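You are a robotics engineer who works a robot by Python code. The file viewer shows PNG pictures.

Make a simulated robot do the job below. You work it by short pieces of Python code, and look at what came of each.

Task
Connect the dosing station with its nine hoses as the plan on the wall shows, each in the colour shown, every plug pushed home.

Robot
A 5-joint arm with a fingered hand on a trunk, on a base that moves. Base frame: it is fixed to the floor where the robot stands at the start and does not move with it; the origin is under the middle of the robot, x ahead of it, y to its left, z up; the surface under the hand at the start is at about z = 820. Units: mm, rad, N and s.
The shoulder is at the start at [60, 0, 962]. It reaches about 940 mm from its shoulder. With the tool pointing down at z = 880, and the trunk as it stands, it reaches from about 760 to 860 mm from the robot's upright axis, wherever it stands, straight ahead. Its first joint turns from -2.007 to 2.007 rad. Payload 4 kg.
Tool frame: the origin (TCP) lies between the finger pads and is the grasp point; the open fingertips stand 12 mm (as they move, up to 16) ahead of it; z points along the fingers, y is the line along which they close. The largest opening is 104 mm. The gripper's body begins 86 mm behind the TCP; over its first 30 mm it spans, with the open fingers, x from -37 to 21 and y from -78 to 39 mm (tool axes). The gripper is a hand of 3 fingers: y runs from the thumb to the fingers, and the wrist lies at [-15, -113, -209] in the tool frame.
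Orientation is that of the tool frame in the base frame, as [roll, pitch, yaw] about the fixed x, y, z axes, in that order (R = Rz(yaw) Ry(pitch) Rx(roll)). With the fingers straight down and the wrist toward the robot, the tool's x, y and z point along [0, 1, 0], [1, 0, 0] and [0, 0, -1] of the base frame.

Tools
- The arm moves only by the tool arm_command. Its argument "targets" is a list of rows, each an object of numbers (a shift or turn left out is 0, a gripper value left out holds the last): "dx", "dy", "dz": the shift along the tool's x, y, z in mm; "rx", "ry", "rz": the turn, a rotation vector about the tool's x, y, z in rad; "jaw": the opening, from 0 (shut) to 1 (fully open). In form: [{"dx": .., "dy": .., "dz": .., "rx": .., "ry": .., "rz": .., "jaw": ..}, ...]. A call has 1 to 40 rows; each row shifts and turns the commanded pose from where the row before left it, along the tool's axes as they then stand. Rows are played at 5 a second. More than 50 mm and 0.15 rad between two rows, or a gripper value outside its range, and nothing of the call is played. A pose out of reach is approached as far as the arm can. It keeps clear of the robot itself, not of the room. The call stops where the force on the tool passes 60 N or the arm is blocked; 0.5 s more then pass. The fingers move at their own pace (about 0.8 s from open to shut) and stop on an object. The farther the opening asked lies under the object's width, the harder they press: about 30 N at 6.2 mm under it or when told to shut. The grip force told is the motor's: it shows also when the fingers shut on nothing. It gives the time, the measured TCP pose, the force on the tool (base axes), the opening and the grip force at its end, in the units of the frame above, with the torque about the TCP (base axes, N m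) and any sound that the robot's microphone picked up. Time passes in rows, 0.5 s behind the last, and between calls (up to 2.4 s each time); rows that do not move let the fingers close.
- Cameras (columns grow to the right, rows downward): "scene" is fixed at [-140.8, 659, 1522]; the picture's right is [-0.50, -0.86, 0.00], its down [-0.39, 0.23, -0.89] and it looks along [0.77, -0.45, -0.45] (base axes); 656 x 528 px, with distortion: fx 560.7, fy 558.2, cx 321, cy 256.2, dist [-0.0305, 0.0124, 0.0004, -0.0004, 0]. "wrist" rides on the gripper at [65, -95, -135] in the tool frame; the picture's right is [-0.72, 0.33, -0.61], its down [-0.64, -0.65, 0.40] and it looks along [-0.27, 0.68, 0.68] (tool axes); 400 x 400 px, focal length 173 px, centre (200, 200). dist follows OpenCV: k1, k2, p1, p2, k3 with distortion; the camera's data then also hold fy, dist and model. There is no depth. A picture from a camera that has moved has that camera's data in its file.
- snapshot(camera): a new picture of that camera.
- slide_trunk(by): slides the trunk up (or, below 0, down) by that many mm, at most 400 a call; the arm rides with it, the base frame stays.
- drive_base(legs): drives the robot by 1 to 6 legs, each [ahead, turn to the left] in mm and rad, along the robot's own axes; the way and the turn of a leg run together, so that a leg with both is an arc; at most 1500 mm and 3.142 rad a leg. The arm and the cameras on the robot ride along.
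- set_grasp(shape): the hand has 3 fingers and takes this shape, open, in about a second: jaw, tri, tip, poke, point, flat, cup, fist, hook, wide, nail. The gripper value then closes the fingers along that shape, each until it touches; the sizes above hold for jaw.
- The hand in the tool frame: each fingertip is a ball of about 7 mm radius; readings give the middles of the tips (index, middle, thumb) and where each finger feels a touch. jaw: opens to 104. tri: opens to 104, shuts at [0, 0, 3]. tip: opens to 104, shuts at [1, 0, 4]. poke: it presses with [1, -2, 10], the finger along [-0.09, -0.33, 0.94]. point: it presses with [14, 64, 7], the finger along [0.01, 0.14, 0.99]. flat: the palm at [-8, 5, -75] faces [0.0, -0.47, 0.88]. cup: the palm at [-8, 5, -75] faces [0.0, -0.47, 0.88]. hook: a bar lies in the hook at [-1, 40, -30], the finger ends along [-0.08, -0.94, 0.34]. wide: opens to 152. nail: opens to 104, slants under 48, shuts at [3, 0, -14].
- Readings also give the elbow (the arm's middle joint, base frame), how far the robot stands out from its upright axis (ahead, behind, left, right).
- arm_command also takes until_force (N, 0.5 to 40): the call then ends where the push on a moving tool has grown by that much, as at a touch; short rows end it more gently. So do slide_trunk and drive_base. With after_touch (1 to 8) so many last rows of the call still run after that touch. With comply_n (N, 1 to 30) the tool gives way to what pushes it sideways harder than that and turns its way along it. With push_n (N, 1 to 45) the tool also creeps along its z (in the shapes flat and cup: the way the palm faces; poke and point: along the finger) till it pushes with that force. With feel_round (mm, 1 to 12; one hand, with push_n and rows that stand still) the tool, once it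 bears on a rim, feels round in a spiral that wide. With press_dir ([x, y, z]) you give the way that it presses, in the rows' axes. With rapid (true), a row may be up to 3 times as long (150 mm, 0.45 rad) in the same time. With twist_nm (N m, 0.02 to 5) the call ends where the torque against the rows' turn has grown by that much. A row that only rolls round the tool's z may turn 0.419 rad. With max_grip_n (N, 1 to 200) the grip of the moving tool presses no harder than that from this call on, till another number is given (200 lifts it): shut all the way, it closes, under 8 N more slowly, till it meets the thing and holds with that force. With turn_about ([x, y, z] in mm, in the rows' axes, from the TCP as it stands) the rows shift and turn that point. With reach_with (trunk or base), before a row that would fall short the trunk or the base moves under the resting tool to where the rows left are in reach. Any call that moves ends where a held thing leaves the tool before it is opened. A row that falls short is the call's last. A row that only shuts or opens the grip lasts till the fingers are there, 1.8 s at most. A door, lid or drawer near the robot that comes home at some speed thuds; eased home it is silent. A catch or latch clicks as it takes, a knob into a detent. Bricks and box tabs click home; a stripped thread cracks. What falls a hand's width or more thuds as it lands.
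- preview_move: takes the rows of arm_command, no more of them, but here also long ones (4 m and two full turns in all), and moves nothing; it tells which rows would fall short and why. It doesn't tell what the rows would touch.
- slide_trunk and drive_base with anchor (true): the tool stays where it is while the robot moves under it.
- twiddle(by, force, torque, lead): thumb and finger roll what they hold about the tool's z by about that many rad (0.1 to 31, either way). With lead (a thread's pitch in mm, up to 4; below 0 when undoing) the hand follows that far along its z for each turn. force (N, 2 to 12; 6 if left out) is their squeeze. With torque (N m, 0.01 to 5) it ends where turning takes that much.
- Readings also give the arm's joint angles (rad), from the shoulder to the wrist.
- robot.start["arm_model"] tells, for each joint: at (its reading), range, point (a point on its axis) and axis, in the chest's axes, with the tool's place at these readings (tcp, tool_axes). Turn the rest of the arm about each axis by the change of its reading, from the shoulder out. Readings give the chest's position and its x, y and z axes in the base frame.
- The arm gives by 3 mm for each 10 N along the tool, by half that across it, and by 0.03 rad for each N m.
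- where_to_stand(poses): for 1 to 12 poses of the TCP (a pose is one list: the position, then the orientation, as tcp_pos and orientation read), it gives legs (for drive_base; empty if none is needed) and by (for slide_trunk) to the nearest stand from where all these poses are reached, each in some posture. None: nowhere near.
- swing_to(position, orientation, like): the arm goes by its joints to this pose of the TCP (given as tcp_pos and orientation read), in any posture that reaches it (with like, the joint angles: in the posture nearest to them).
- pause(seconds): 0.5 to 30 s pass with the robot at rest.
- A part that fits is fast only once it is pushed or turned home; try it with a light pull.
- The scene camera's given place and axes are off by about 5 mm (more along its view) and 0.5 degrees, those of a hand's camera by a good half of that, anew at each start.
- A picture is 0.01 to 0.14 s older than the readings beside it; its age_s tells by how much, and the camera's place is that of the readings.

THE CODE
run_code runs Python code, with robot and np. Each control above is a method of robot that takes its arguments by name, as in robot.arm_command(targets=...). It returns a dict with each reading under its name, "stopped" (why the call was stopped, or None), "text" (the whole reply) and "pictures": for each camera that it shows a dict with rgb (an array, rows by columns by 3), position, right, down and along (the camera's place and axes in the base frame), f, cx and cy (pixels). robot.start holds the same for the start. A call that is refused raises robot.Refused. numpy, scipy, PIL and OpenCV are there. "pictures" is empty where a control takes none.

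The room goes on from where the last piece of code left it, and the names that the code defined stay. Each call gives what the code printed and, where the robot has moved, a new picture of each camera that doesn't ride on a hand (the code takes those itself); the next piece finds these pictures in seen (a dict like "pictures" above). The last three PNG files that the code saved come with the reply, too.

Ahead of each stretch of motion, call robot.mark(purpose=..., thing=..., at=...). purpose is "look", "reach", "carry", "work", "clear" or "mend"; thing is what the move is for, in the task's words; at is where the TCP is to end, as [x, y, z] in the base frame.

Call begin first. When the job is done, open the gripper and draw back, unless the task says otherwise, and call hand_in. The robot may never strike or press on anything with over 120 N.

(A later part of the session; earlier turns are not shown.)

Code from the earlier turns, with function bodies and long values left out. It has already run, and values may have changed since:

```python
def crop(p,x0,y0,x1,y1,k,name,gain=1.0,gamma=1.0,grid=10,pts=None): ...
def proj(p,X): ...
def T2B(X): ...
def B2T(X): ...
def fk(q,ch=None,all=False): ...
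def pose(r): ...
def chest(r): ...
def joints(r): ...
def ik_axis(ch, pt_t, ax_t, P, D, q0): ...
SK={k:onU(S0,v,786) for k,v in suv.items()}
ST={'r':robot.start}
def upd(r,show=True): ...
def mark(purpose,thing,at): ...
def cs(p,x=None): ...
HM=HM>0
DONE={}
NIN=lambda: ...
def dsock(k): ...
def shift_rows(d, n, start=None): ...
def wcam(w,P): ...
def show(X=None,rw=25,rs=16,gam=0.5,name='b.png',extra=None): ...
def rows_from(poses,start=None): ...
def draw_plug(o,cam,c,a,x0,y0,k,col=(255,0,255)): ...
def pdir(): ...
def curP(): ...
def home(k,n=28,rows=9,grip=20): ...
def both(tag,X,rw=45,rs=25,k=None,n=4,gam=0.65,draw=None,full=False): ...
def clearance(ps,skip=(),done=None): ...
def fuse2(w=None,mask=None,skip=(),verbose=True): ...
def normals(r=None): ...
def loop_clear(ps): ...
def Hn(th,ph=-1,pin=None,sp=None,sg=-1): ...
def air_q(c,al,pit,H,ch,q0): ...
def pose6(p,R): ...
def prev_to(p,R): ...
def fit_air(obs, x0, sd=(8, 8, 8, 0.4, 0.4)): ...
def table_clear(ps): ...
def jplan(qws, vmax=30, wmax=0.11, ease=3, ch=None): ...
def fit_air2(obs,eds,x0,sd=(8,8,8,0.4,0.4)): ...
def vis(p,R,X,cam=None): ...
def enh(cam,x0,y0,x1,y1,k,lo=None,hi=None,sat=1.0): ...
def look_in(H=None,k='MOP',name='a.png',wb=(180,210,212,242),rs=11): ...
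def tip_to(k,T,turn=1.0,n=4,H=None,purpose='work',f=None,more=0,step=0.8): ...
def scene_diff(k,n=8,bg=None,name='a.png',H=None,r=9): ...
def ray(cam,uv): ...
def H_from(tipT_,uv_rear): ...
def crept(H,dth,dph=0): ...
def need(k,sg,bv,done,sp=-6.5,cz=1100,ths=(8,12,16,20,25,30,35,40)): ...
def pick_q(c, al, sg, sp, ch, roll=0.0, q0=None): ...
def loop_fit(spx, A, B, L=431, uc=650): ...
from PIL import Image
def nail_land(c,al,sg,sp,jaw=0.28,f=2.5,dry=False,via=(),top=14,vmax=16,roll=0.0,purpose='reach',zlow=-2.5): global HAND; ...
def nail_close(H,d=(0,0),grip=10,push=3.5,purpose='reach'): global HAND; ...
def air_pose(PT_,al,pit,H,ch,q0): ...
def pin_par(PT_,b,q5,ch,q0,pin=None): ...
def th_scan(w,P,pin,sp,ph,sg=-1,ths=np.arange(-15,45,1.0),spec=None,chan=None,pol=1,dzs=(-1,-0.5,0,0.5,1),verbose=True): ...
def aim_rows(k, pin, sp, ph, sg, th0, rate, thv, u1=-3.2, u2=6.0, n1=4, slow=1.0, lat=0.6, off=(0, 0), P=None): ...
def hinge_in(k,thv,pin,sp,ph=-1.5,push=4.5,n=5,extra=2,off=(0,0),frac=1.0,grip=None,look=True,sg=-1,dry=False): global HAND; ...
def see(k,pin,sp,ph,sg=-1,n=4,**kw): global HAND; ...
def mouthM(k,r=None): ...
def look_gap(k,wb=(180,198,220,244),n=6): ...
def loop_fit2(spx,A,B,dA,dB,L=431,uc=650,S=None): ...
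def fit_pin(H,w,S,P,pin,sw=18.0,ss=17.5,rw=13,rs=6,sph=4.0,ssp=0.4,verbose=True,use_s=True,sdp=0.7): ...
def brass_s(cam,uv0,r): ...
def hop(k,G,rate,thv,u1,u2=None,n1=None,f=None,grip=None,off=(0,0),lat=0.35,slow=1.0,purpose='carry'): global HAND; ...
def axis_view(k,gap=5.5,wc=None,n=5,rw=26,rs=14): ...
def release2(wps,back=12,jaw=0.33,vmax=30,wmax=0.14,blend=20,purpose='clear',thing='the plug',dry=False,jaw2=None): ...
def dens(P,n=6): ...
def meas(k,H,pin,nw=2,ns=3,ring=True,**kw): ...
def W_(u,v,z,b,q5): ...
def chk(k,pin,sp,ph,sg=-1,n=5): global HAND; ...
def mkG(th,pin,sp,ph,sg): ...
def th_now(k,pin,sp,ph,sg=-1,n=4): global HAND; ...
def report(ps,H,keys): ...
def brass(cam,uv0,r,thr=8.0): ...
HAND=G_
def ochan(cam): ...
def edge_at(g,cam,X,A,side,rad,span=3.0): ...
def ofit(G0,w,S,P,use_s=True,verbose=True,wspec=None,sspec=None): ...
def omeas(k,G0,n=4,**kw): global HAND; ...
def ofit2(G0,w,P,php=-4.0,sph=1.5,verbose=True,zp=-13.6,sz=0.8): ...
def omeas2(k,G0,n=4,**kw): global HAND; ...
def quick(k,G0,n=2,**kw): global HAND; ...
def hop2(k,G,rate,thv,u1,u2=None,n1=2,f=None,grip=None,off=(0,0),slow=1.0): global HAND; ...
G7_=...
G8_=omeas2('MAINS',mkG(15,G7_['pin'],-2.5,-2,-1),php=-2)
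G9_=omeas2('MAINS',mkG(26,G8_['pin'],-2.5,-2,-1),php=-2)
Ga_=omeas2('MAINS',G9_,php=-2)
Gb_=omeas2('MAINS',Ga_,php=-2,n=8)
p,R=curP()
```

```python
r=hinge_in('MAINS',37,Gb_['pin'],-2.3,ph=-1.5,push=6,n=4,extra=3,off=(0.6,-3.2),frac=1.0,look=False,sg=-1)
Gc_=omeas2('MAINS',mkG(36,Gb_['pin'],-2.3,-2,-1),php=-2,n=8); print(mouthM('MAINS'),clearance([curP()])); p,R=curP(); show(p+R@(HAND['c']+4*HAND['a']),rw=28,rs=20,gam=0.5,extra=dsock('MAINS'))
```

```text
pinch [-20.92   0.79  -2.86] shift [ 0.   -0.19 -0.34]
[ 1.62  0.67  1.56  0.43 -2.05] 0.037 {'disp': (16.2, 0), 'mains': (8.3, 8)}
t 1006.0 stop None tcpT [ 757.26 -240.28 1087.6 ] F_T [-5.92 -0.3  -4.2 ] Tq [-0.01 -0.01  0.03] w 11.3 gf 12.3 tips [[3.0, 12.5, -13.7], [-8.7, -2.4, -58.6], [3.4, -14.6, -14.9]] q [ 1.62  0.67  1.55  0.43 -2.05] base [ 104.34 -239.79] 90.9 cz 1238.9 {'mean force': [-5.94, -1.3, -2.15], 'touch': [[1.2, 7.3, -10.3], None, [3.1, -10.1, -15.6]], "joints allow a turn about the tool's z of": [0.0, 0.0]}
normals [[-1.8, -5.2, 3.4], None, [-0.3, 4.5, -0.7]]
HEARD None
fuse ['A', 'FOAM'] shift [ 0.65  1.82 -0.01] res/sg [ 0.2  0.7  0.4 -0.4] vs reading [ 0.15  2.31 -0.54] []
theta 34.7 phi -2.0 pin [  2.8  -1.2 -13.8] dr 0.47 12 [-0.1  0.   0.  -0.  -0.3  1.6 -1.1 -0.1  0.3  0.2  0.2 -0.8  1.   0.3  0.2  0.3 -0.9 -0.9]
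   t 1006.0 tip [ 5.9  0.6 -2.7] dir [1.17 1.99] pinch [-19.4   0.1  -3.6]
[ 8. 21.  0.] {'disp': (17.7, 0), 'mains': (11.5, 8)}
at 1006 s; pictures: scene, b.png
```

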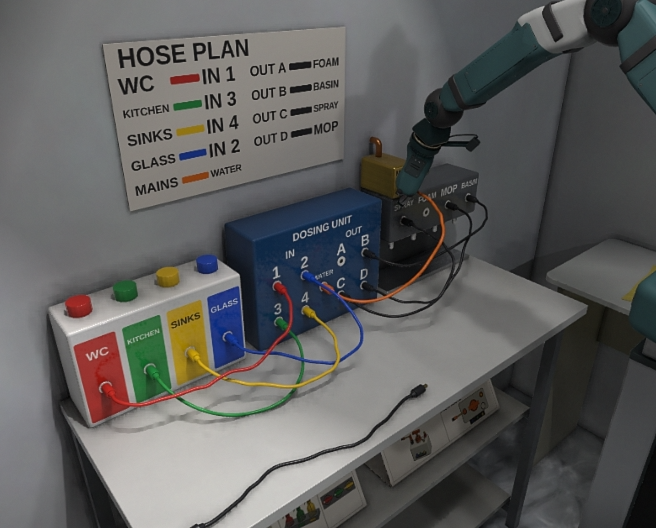

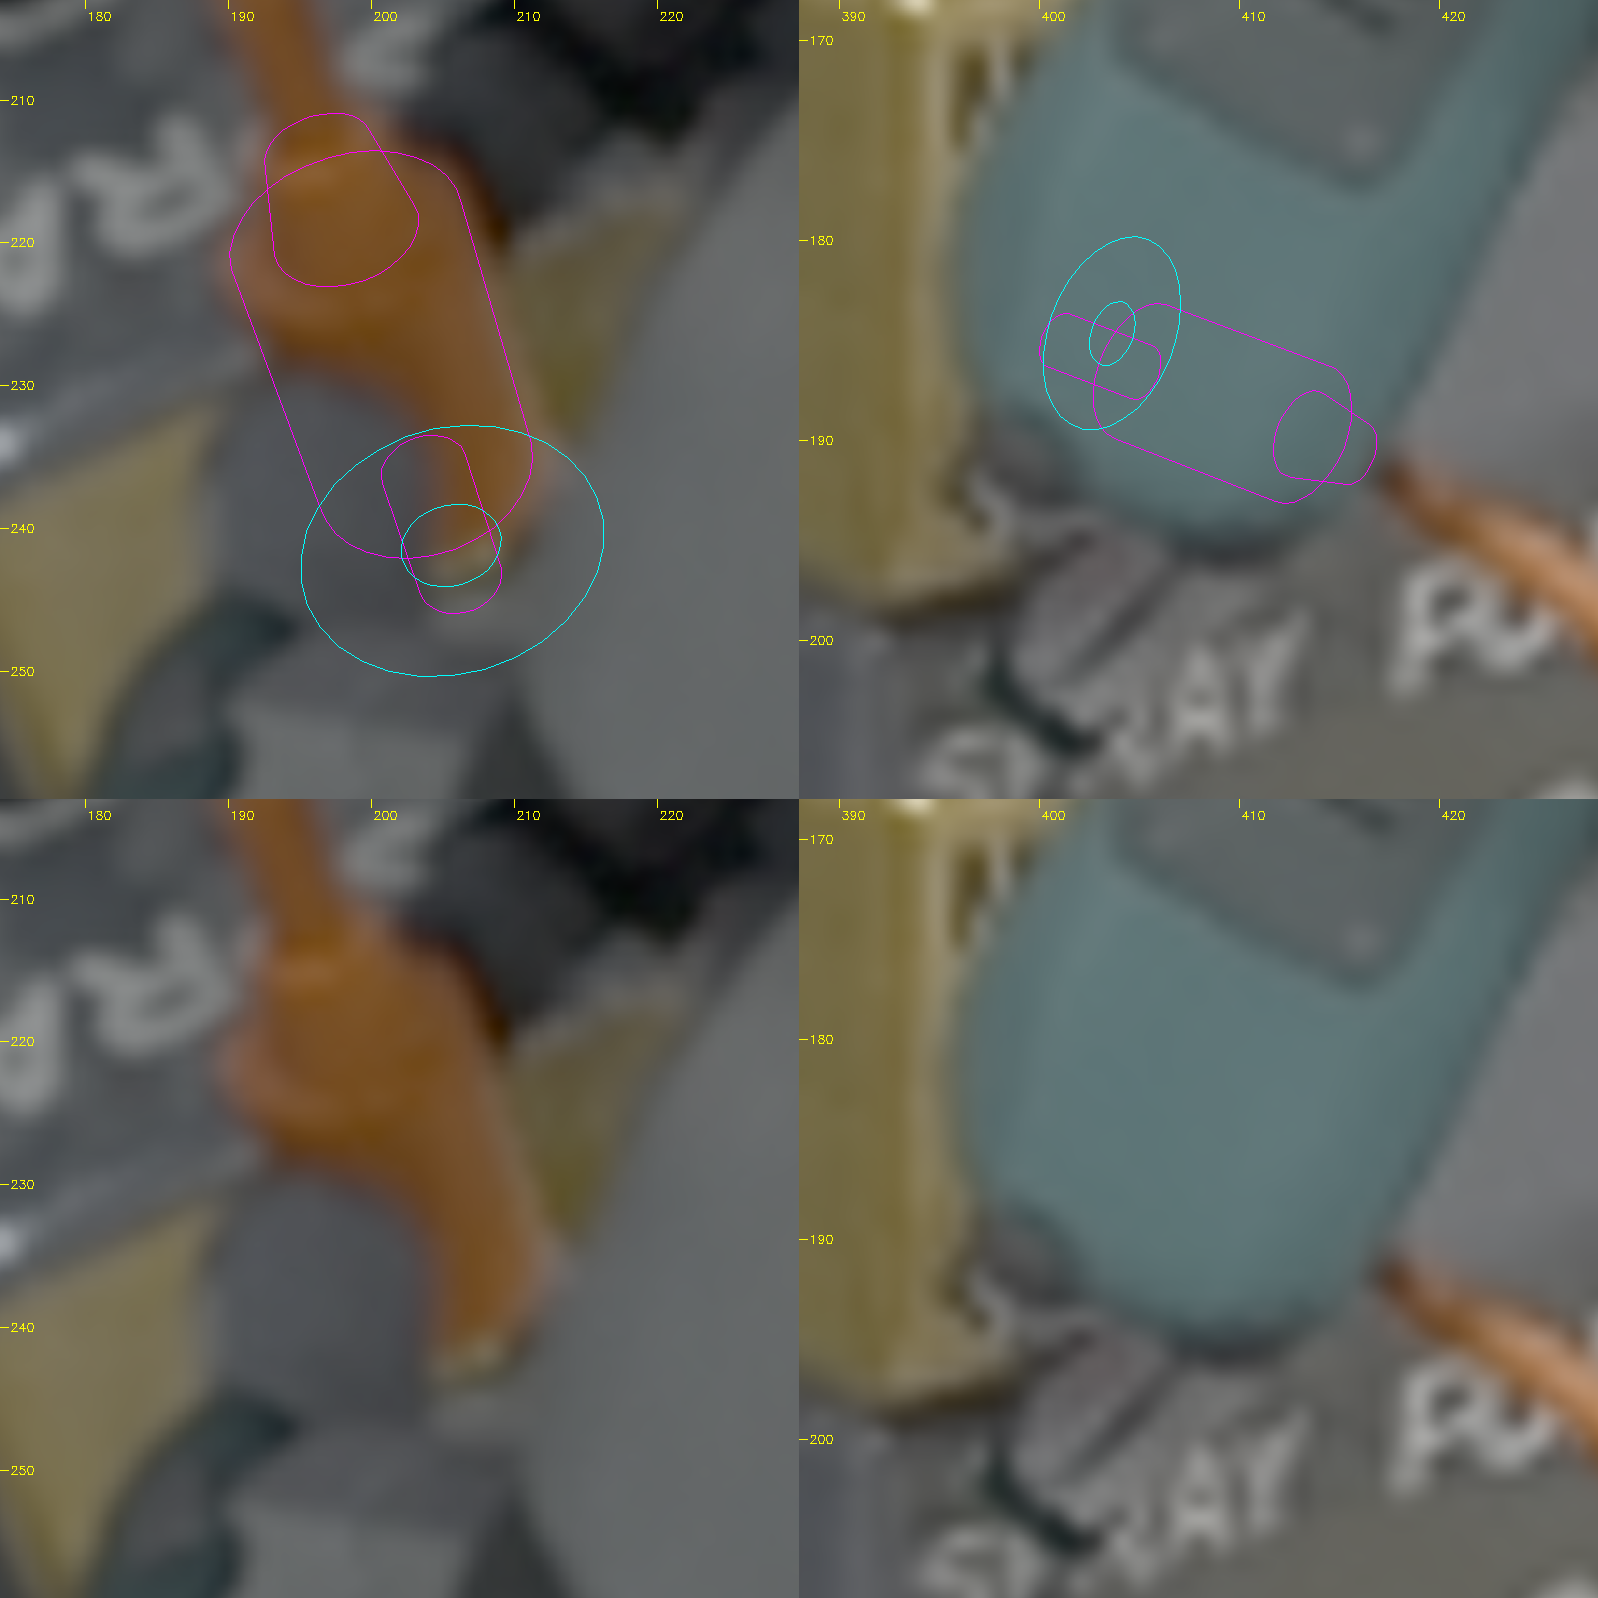

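```python
r=home('MAINS',n=28,rows=8,grip=26); normals()
Gd_=omeas2('MAINS',mkG(36,Gb_['pin'],1.0,-2,-1),php=-2,n=6); print(mouthM('MAINS'),clearance([curP()])); p,R=curP(); show(p+R@(HAND['c']+4*HAND['a']),rw=28,rs=20,gam=0.5,extra=dsock('MAINS'))
```

```text
t 1008.1 stop None tcpT [ 763.97 -238.08 1087.6 ] F_T [-24.92  -2.11  -2.4 ] Tq [-0.04 -0.14  0.2 ] w 11.1 gf 25.9 tips [[3.8, 12.6, -13.9], [-8.7, -2.4, -58.6], [8.5, -13.2, -16.7]] q [ 1.62  0.7   1.5   0.46 -2.06] base [ 104.34 -239.79] 90.8 cz 1239.3 {'mean force': [-18.55, -4.36, -3.1], 'touch': [[2.8, 6.9, -12.9], None, [7.4, -8.4, -15.0]], "joints allow a turn about the tool's z of": [0.0, 0.0]}
HEARD None
normals [[-1.0, -5.7, 1.0], None, [-1.1, 4.8, 1.7]]
fuse ['A', 'FOAM'] shift [ 0.52  1.07 -0.49] res/sg [-0.3  0.5  0.6 -0.5] vs reading [ 0.23  0.33 -0.35] []
theta 35.6 phi -2.0 pin [  2.8  -1.  -15.6] dr 0.27 12 [-0.   0.   0.   0.5 -2.5  0.9  0.7 -0.  -0.4 -0.4 -0.1  0.2  0.1 -0.9 -0.6 -0.4  1.1  0.6]
   t 1008.1 tip [ 8.4  1.7 -2.1] dir [0.73 1.15] pinch [-13.6   1.4  -2.5]
[-52. 136.  74.] {'disp': (13.1, 0), 'mains': (4.6, 8)}
at 1008 s; pictures: scene, b.png
```

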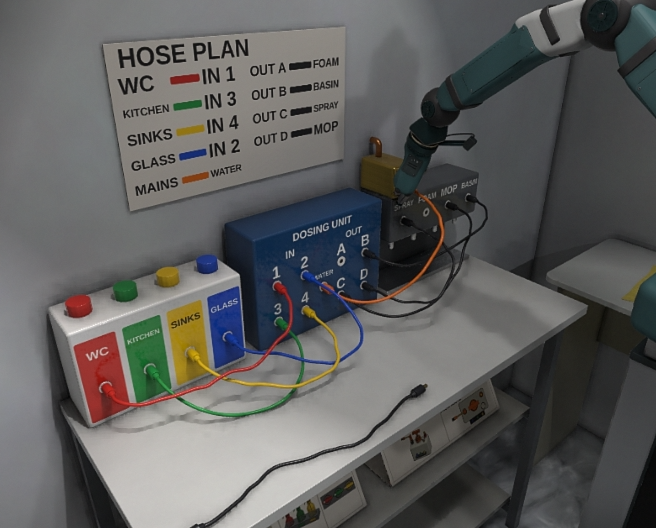

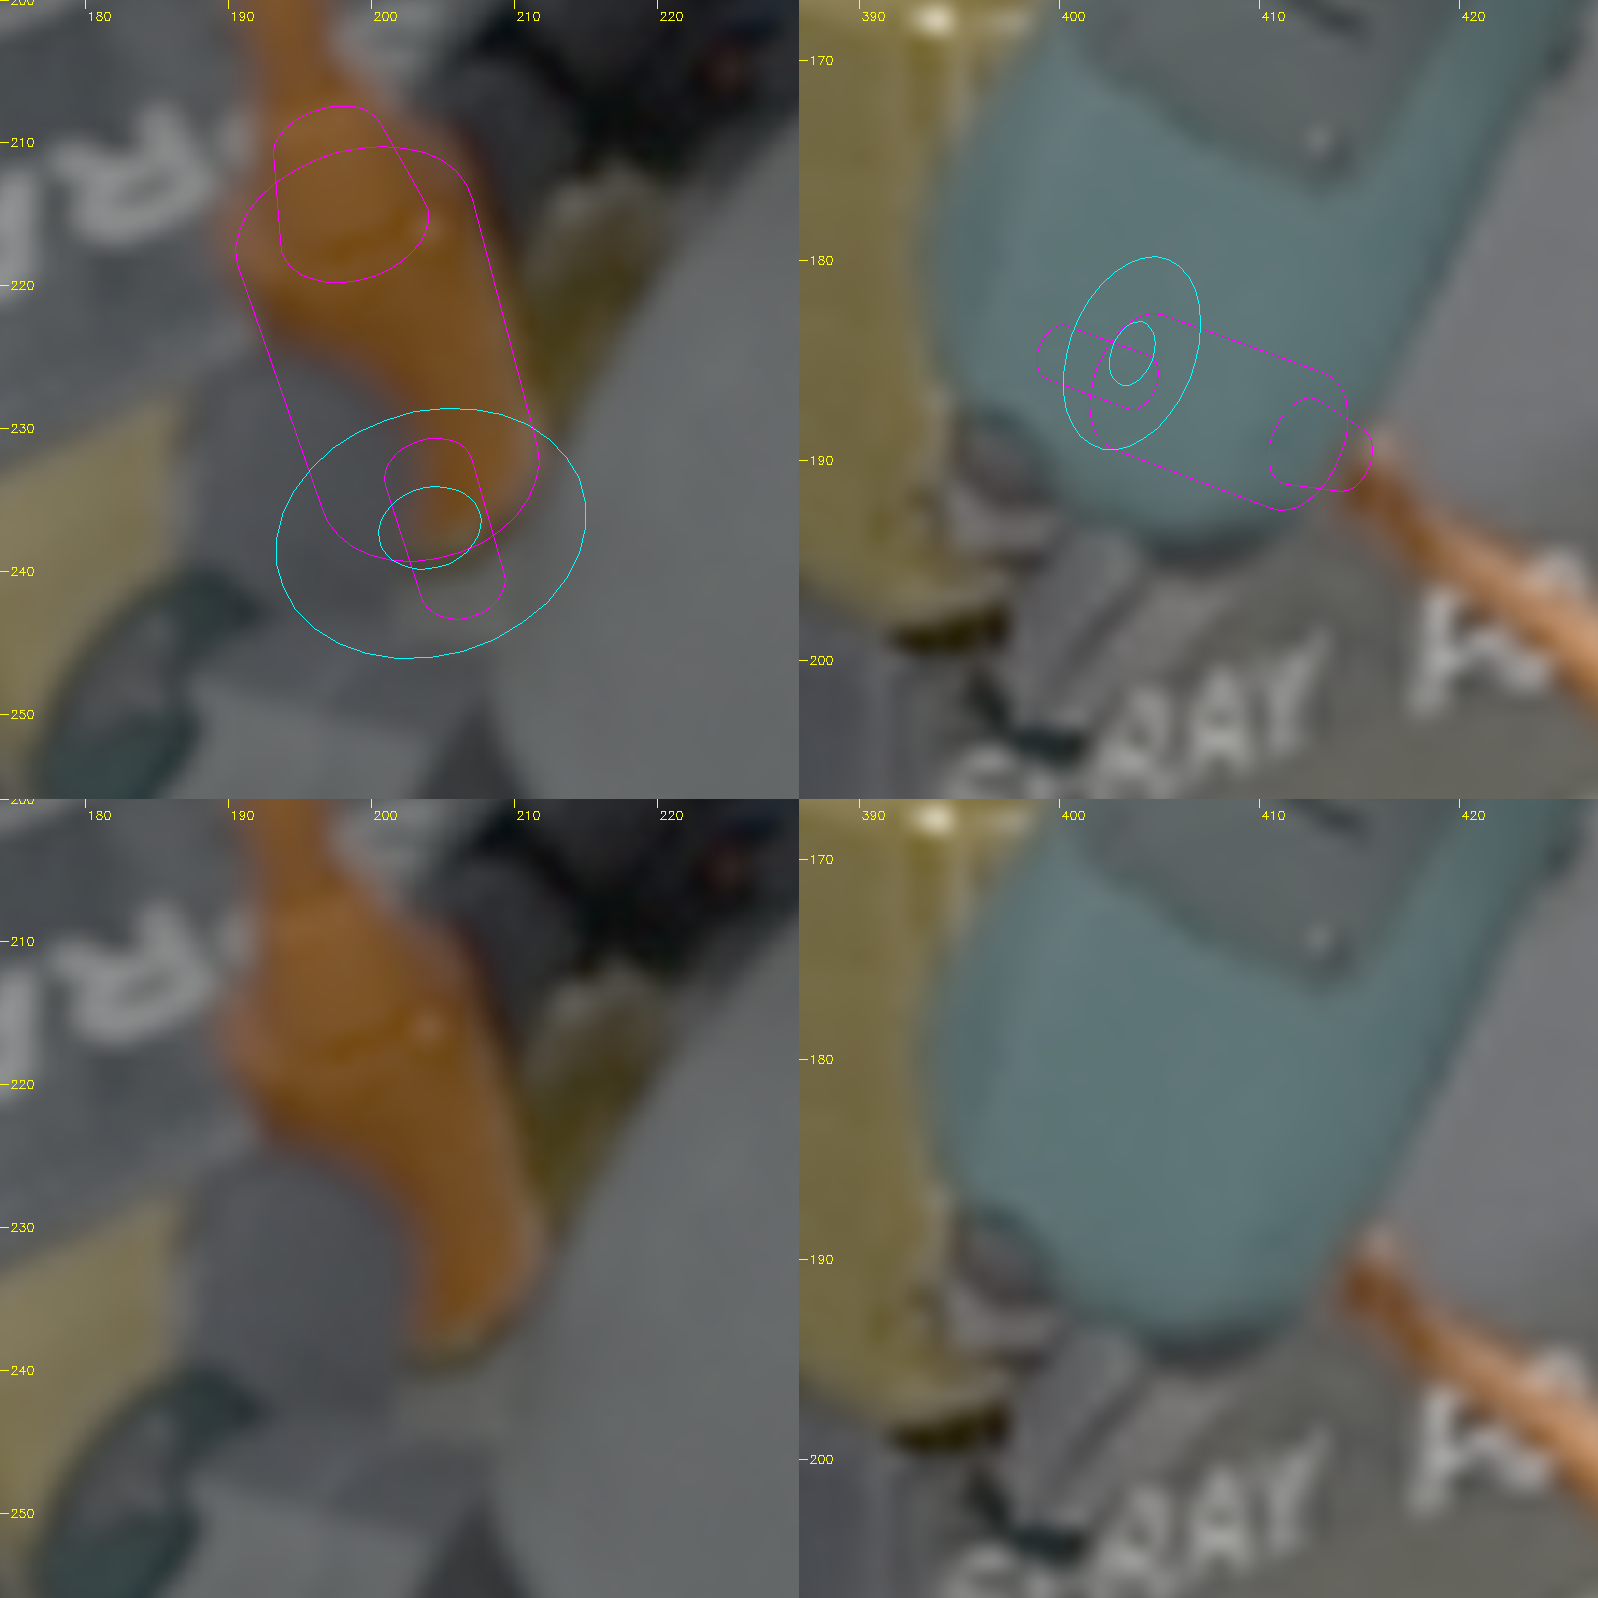

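```python
mark('work','push the plug home in MAINS',pose(ST['r'])[0]+NIN()*4)
r=upd(robot.arm_command(targets=[{}]*5,push_n=31,press_dir=pdir())); print('HEARD',r.get('heard')); normals()
Ge_=omeas2('MAINS',mkG(36,Gb_['pin'],2.5,-2,-1),php=-2,n=6); print(mouthM('MAINS'),clearance([curP()])); p,R=curP(); show(p+R@(HAND['c']+4*HAND['a']),rw=28,rs=20,gam=0.5,extra=dsock('MAINS'))
```

```text
t 1009.3 stop None tcpT [ 765.79 -238.77 1088.9 ] F_T [-29.85  -3.27  -2.1 ] Tq [-0.04 -0.09  0.25] w 11.1 gf 26.6 tips [[3.8, 12.6, -13.9], [-8.7, -2.4, -58.6], [8.8, -12.8, -17.4]] q [ 1.62  0.71  1.49  0.46 -2.06] base [ 104.25 -239.77] 90.9 cz 1239.2 {'mean force': [-26.76, -6.43, -2.16], 'touch': [[2.6, 6.5, -13.0], None, [7.4, -8.3, -16.9]], "joints allow a turn about the tool's z of": [0.0, 0.0]}
HEARD None
normals [[-1.2, -6.1, 0.9], None, [-1.4, 4.5, 0.5]]
fuse ['A', 'FOAM'] shift [ 0.3   1.07 -0.48] res/sg [-0.2  0.4  0.5 -0.5] vs reading [ 0.25  1.   -1.62] []
theta 35.1 phi -1.9 pin [  2.8  -1.  -16. ] dr 0.25 12 [-0.   0.  -0.   0.5 -3.1  0.8 -0.  -0.  -0.  -0.1 -0.1 -0.1 -0.2 -0.5 -0.3 -0.2  1.4  0.6]
   t 1009.3 tip [ 8.4  2.1 -1.7] dir [1.12 1.43] pinch [-12.1   1.7  -2.2]
[-70. 236.  94.] {'dos': (24.2, 3), 'disp': (12.1, 0), 'mains': (2.8, 8)}
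at 1009 s; pictures: scene, b.png
```

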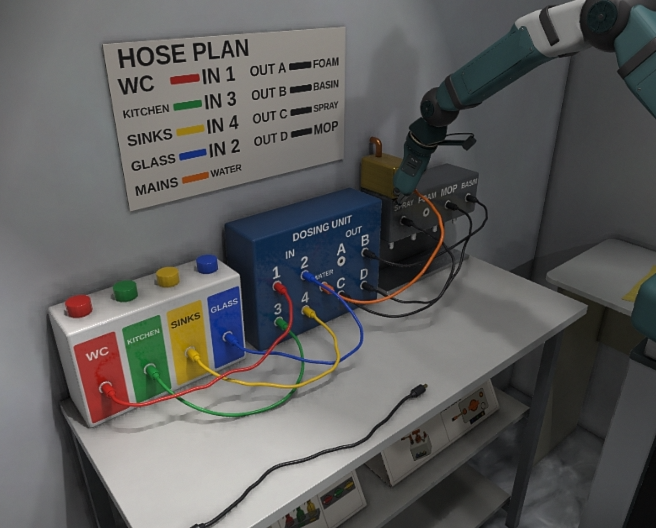

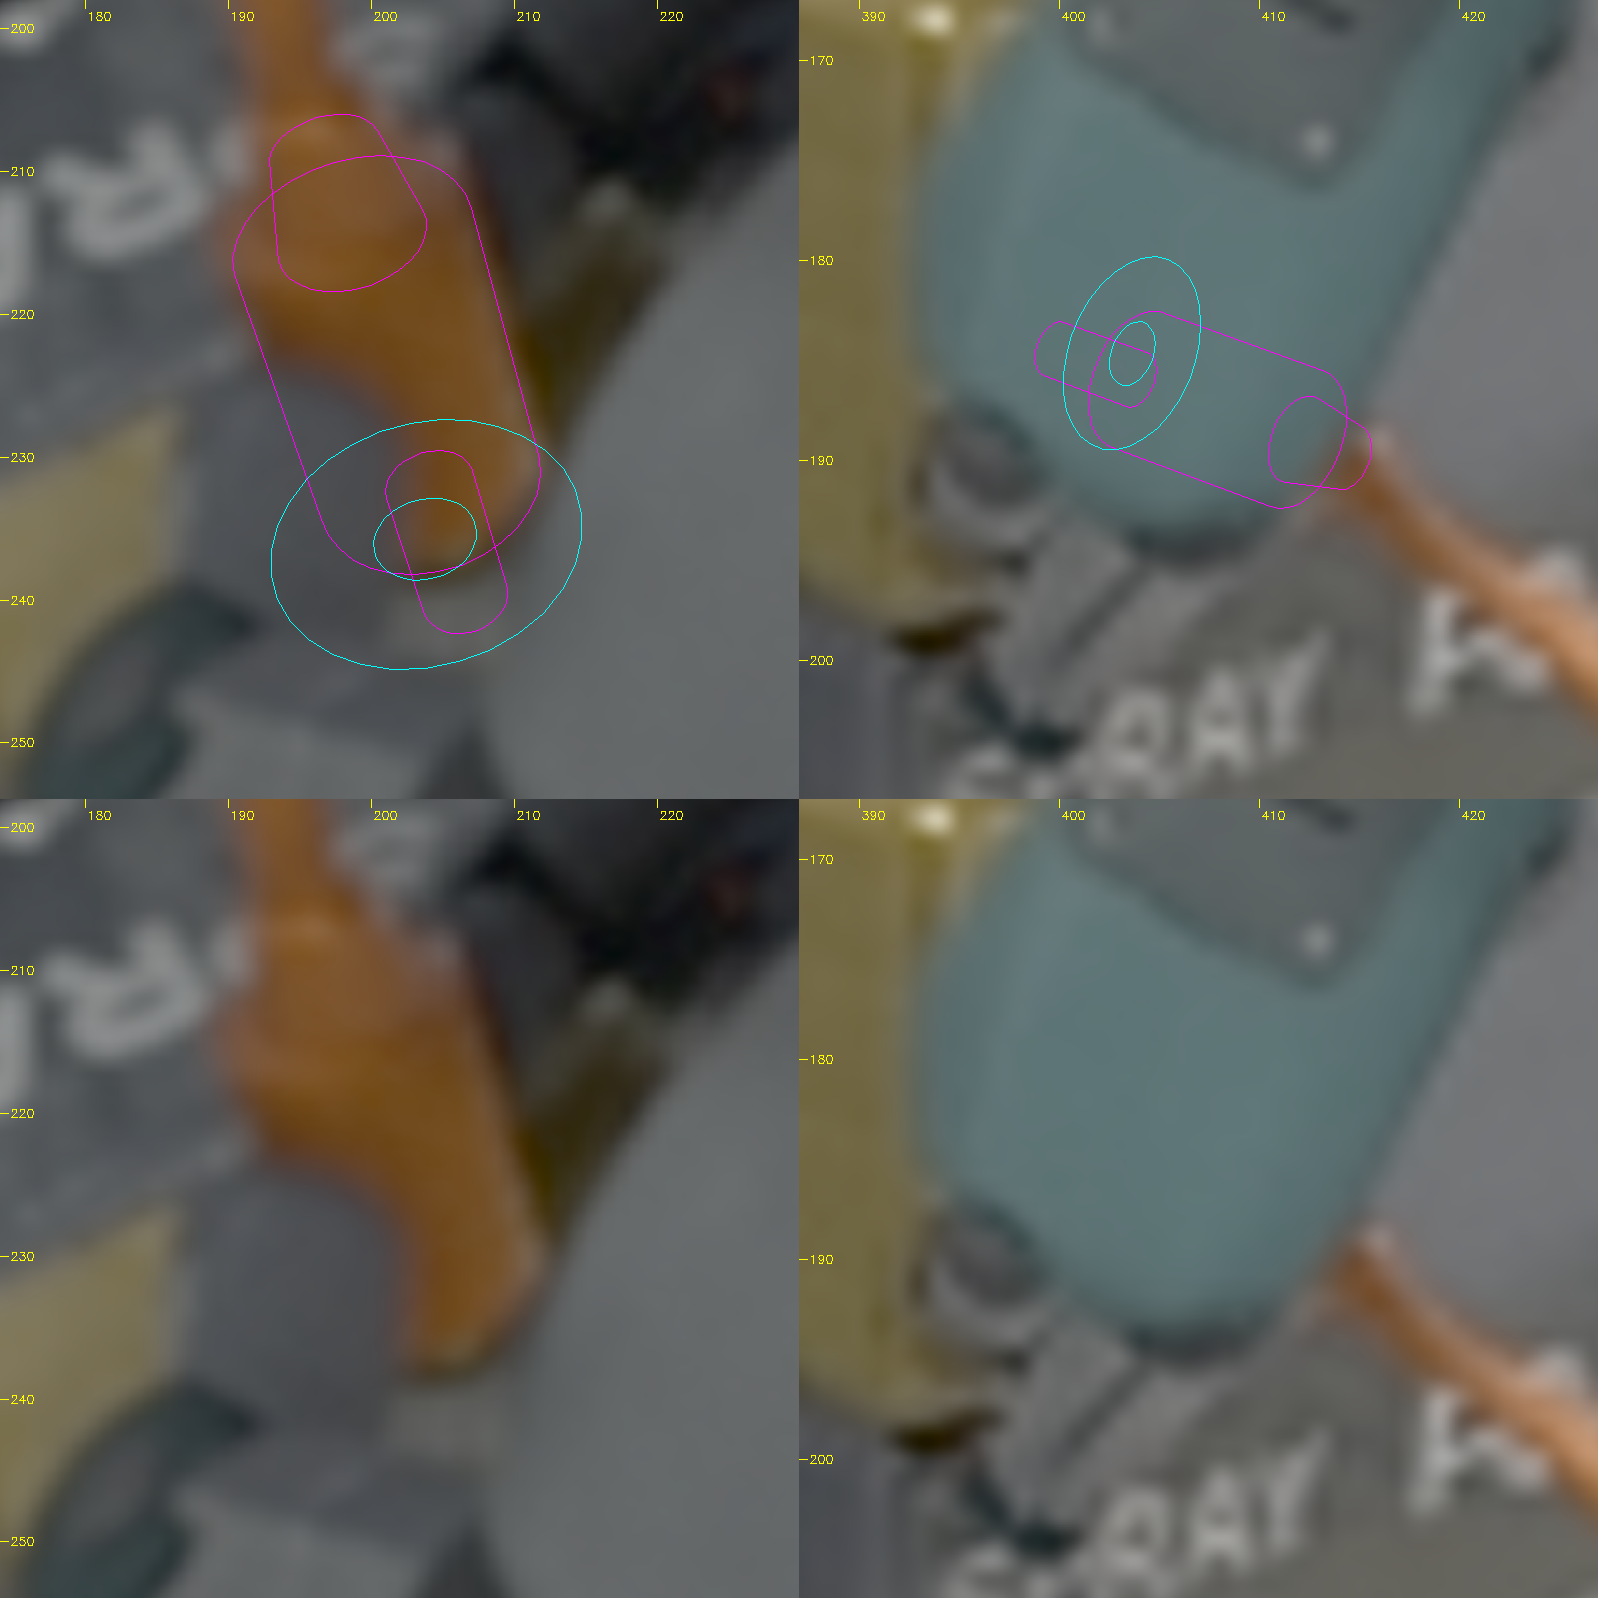

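```python
def regrip(k,sg,thv,ph,u,off,back=12,jaw=0.3,grip=14,pin=np.array([2.8,-1.2,-14.0]),dry=False):
    # unload, open, set the pinch at (u,off) from the socket, close again
    global HAND
    H=Hn(thv,ph=ph,pin=pin,sp=-7,sg=sg); p,R=curP(); ch=chest(ST['r']); q=joints(ST['r']); pf,Rf=fk(q,ch)
    P0_=pf+Rf@pin; P1_=P0_+T2B(SK[k]+[u,*off])-(p+R@pin); D=Rf@H['a']; dD=NIN()-R@H['a']; ps=[]; n=3
    for i in range(n):
        f=(i+1)/n; Di=D+dD*f; Di/=np.linalg.norm(Di); q,e=ik_axis(ch,pin,H['a'],P0_+(P1_-P0_)*f,Di,q); assert e<0.05; ps.append(fk(q,ch))
    rows=shift_rows(-NIN()*back,2); rows[1]['jaw']=jaw; rows+=[{}]+rows_from(ps,start=(pf,Rf))+[{}]
    print(q.round(2),B2T(P1_-P0_),clearance(ps),loop_clear(ps))
    if dry: return
    mark('mend','take the plug in '+k+' anew by its rear half',ps[-1][0]); r=upd(robot.arm_command(targets=rows)); HAND=mkG(thv,pin,-7,ph,sg); return r
r=regrip('MAINS',-1,32,-6,-23.5,(0.2,-2.3),back=11)
both('at MAINS',T2B(SK['MAINS']),n=8); P_=fuse2(mask=HM,skip=tuple(DONE)); p,R=P_; print('pinch',B2T(p+R@HAND['pin'])-SK['MAINS'])
out=[]; X=T2B(SK['MAINS'])-NIN()*(11+4)
for cam,r_ in ((wcam(ST['W'],P_),28),(cs(ST['S']),20)):
    c=proj(cam,X)[0].round(); kk=400/r_; o=crop(cam,c[0]-r_,c[1]-r_,c[0]+r_,c[1]+r_,kk,None,gamma=0.5); o2=o.copy(); draw_plug(o,cam,X,NIN(),c[0]-r_,c[1]-r_,kk,col=(0,255,0)); dsock('MAINS')(o,cam,c[0]-r_,c[1]-r_,kk); out.append(np.vstack([o[:799,:799],o2[:799,:799]]))
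Image.fromarray(np.hstack(out)).save('b.png')
```

```text
[ 1.62  0.72  1.43  0.62 -2.04] [-12.65  -0.18   0.94] {'disp': (15.6, 0), 'mains': (6.6, 9)} {}
t 1010.9 stop None tcpT [ 753.1  -239.64 1088.1 ] F_T [0.09 0.59 1.1 ] Tq [-0.02  0.01  0.03] w 31.6 gf 0.0 tips [[1.8, 23.2, -13.4], [-8.8, -4.1, -48.6], [2.1, -23.7, -15.1]] q [ 1.62  0.71  1.45  0.61 -2.04] base [ 104.25 -239.77] 90.9 cz 1239.3 {"joints allow a turn about the tool's z of": [0.0, 0.0]}
fuse ['A', 'FOAM'] shift [ 0.18  1.41 -0.63] res/sg [-0.1  0.6  0.5 -0.9] vs reading [ 0.51  1.48 -0.6 ] []
pinch [-22.26   0.09  -1.88]
at 1011 s; pictures: scene, b.png
```

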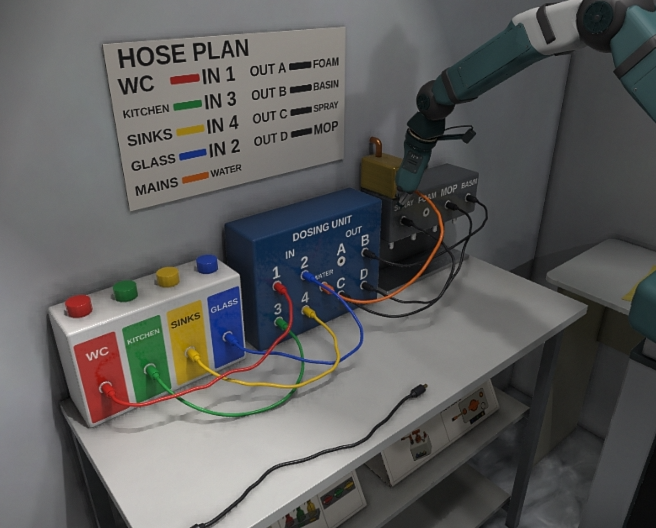

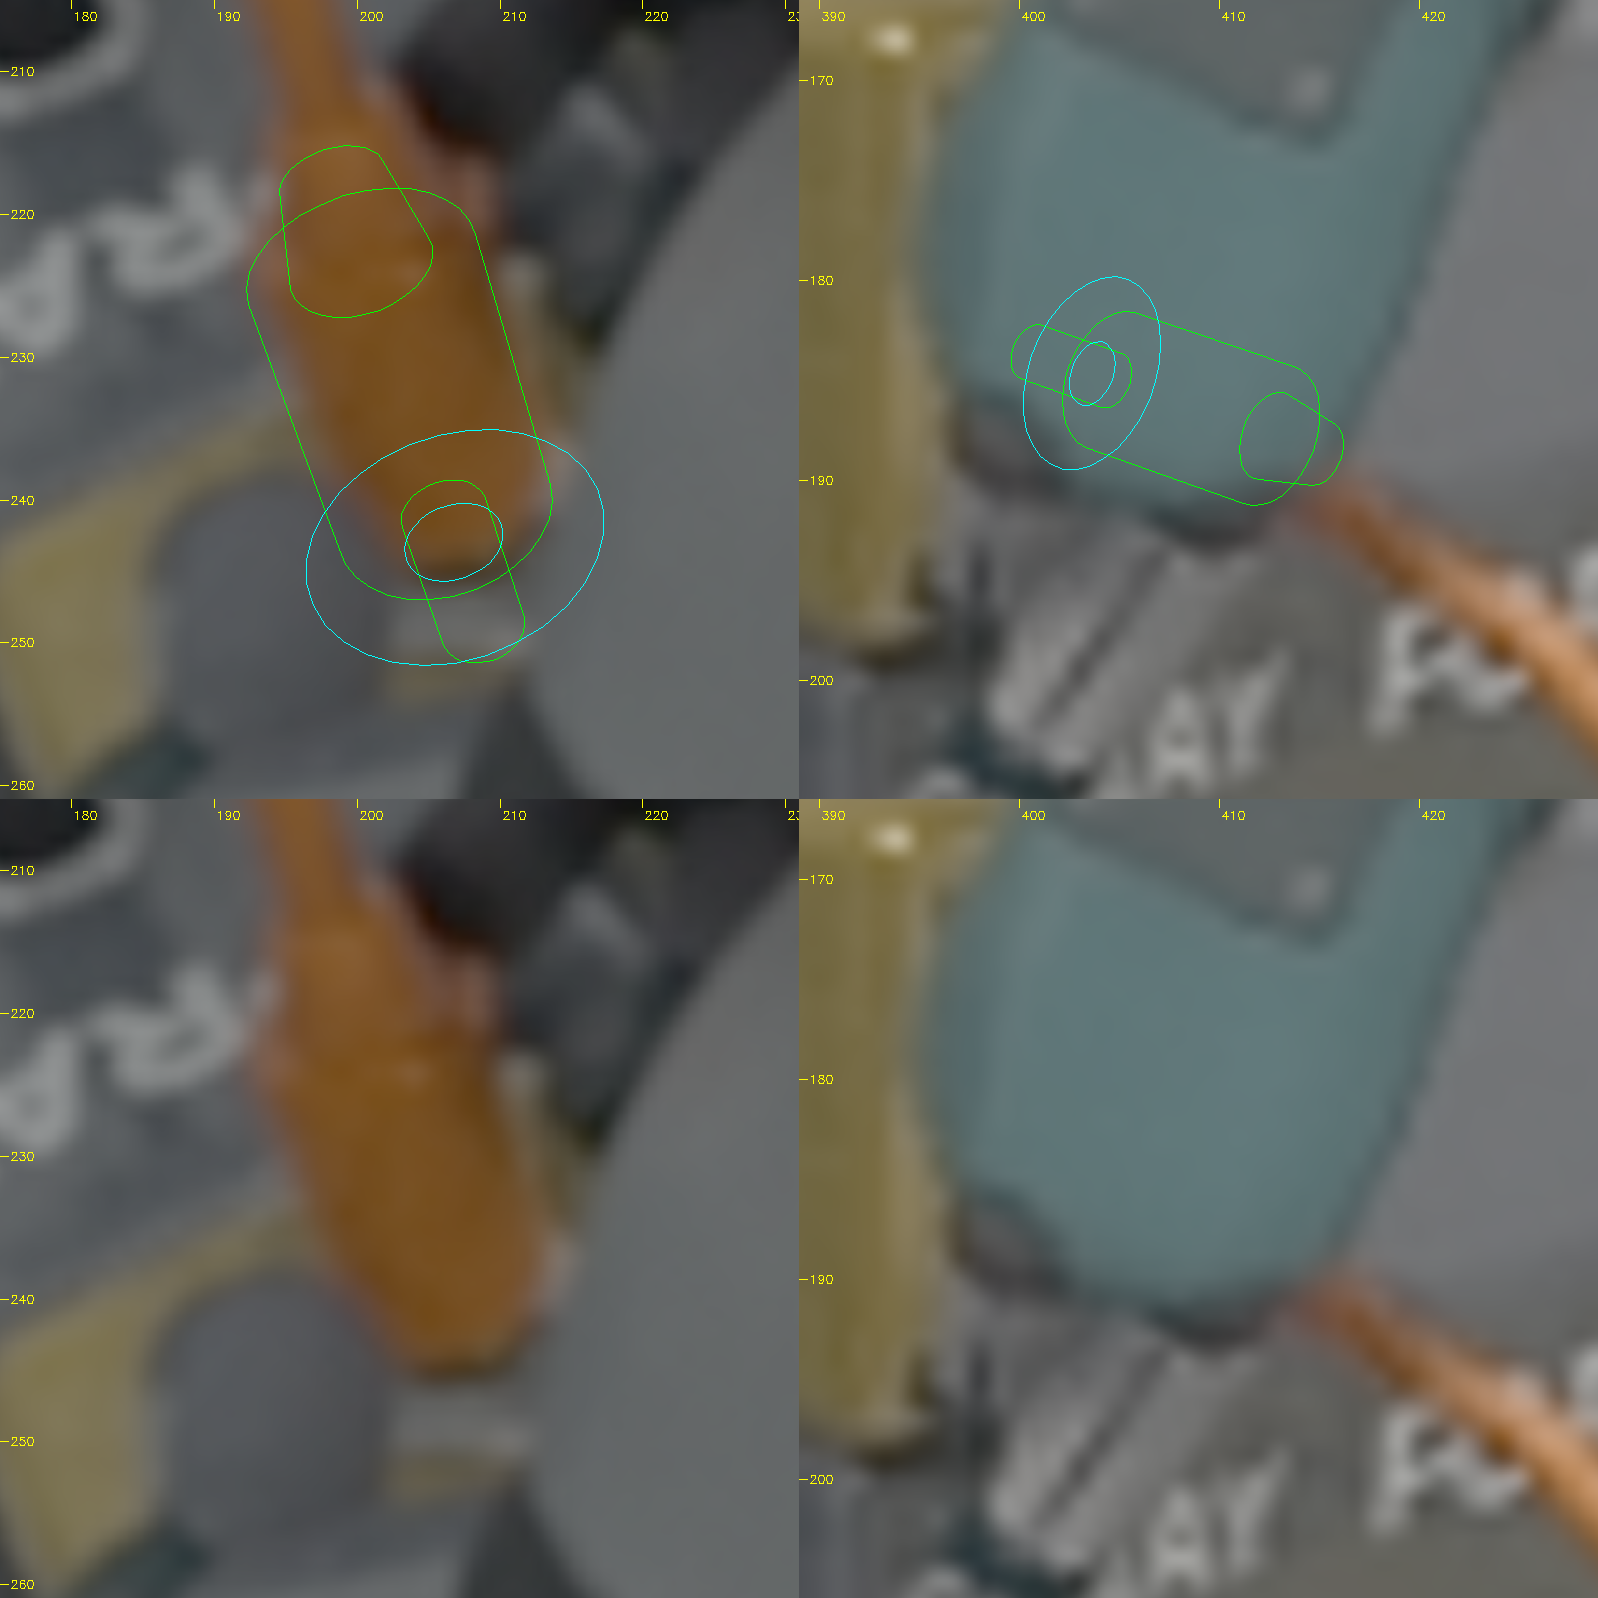

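```python
mark('work','push the plug home in MAINS',pose(ST['r'])[0]+NIN()*8)
r=upd(robot.arm_command(targets=shift_rows(T2B([-0.6,-0.8,-1.0]),1)+[dict(jaw=0.0),{}],max_grip_n=26)); normals(); print(mouthM('MAINS'))
Gf_=omeas2('MAINS',mkG(32,np.array([2.8,-1.2,-14.0]),-6.5,-6,-1),php=-8,n=4)
if r['width']>8 and -17<Gf_['pin'][2]<-11:
    r=upd(robot.arm_command(targets=shift_rows(T2B([0,0,1.5]),3)+[{}]*6,push_n=30,press_dir=pdir())); print('HEARD',r.get('heard')); normals()
    Gg_=omeas2('MAINS',mkG(32,Gf_['pin'],-1,-6,-1),php=-6,n=6); print(mouthM('MAINS'),clearance([curP()]))
p,R=curP(); show(p+R@(HAND['c']+4*HAND['a']),rw=28,rs=20,gam=0.5,extra=dsock('MAINS'))
```

```text
t 1013.0 stop None tcpT [ 753.79 -241.06 1087.3 ] F_T [-0.44 -0.24  0.8 ] Tq [-0.02 -0.03  0.  ] w 8.7 gf 11.7 tips [[3.9, 10.8, -13.5], [-9.6, -4.5, -54.4], [3.4, -13.9, -15.1]] q [ 1.62  0.71  1.46  0.61 -2.04] base [ 104.25 -239.77] 90.9 cz 1239.3 {'mean force': [0.16, 0.19, -0.02], 'touch': [[4.9, 7.6, -14.8], None, [2.5, -9.2, -14.7]], "joints allow a turn about the tool's z of": [0.0, 0.0]}
normals [[1.0, -3.2, -1.3], None, [-0.9, 4.7, 0.4]]
[-34. -12.  -1.]
fuse ['A', 'FOAM'] shift [ 0.08  1.32 -0.64] res/sg [-0.1  0.6  0.4 -0.9] vs reading [-0.51  1.75 -1.17] []
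theta 24.0 phi -8.1 pin [  2.8  -0.9 -16.9] dr 0.03 12 [-0.4 -0.  -0.   0.5 -4.2  0.1 -0.5  0.3  1.3 -0.3 -0.9 -0.1  0.9 -0.  -0.2  0.5 -1.5 -1.5]
   t 1013.0 tip [5.1 2.4 2.3] dir [3.25 7.49] pinch [-24.1   0.8  -1.6]
t 1015.0 stop None tcpT [ 764.51 -241.81 1087.  ] F_T [-25.41  -5.28  -1.7 ] Tq [-0.01 -0.25  0.24] w 9.9 gf 26.1 tips [[3.2, 11.2, -13.4], [-9.9, -3.6, -57.9], [6.5, -13.5, -17.1]] q [ 1.62  0.76  1.37  0.65 -2.04] base [ 104.25 -239.77] 90.8 cz 1239.1 {'mean force': [-18.61, -6.18, -0.72], 'touch': [[4.9, 8.0, -14.7], None, [5.4, -8.5, -16.8]], "joints allow a turn about the tool's z of": [0.0, 0.0], 'heard': 'snap'}
HEARD snap
normals [[1.7, -3.2, -1.3], None, [-1.1, 5.0, 0.3]]
fuse ['A', 'FOAM'] shift [ 0.27  0.86 -0.33] res/sg [-0.1  0.5  0.4 -0.5] vs reading [ 0.49  2.1  -0.95] []
theta 29.9 phi -6.1 pin [  2.8  -1.  -19. ] dr 0.35 12 [-0.1 -0.   0.   0.4 -6.7  1.2 -0.4  0.6  0.7  0.  -0.6 -1.   0.8  0.5 -0.  -0.2 -2.  -2.2]
   t 1015.0 tip [10.5  1.8  0.5] dir [0.98 1.67] pinch [-13.5   1.4  -0.2]
[-61.  59.  64.] {'disp': (12.7, 0), 'mains': (0.3, 9)}
at 1015 s; pictures: scene, b.png
```

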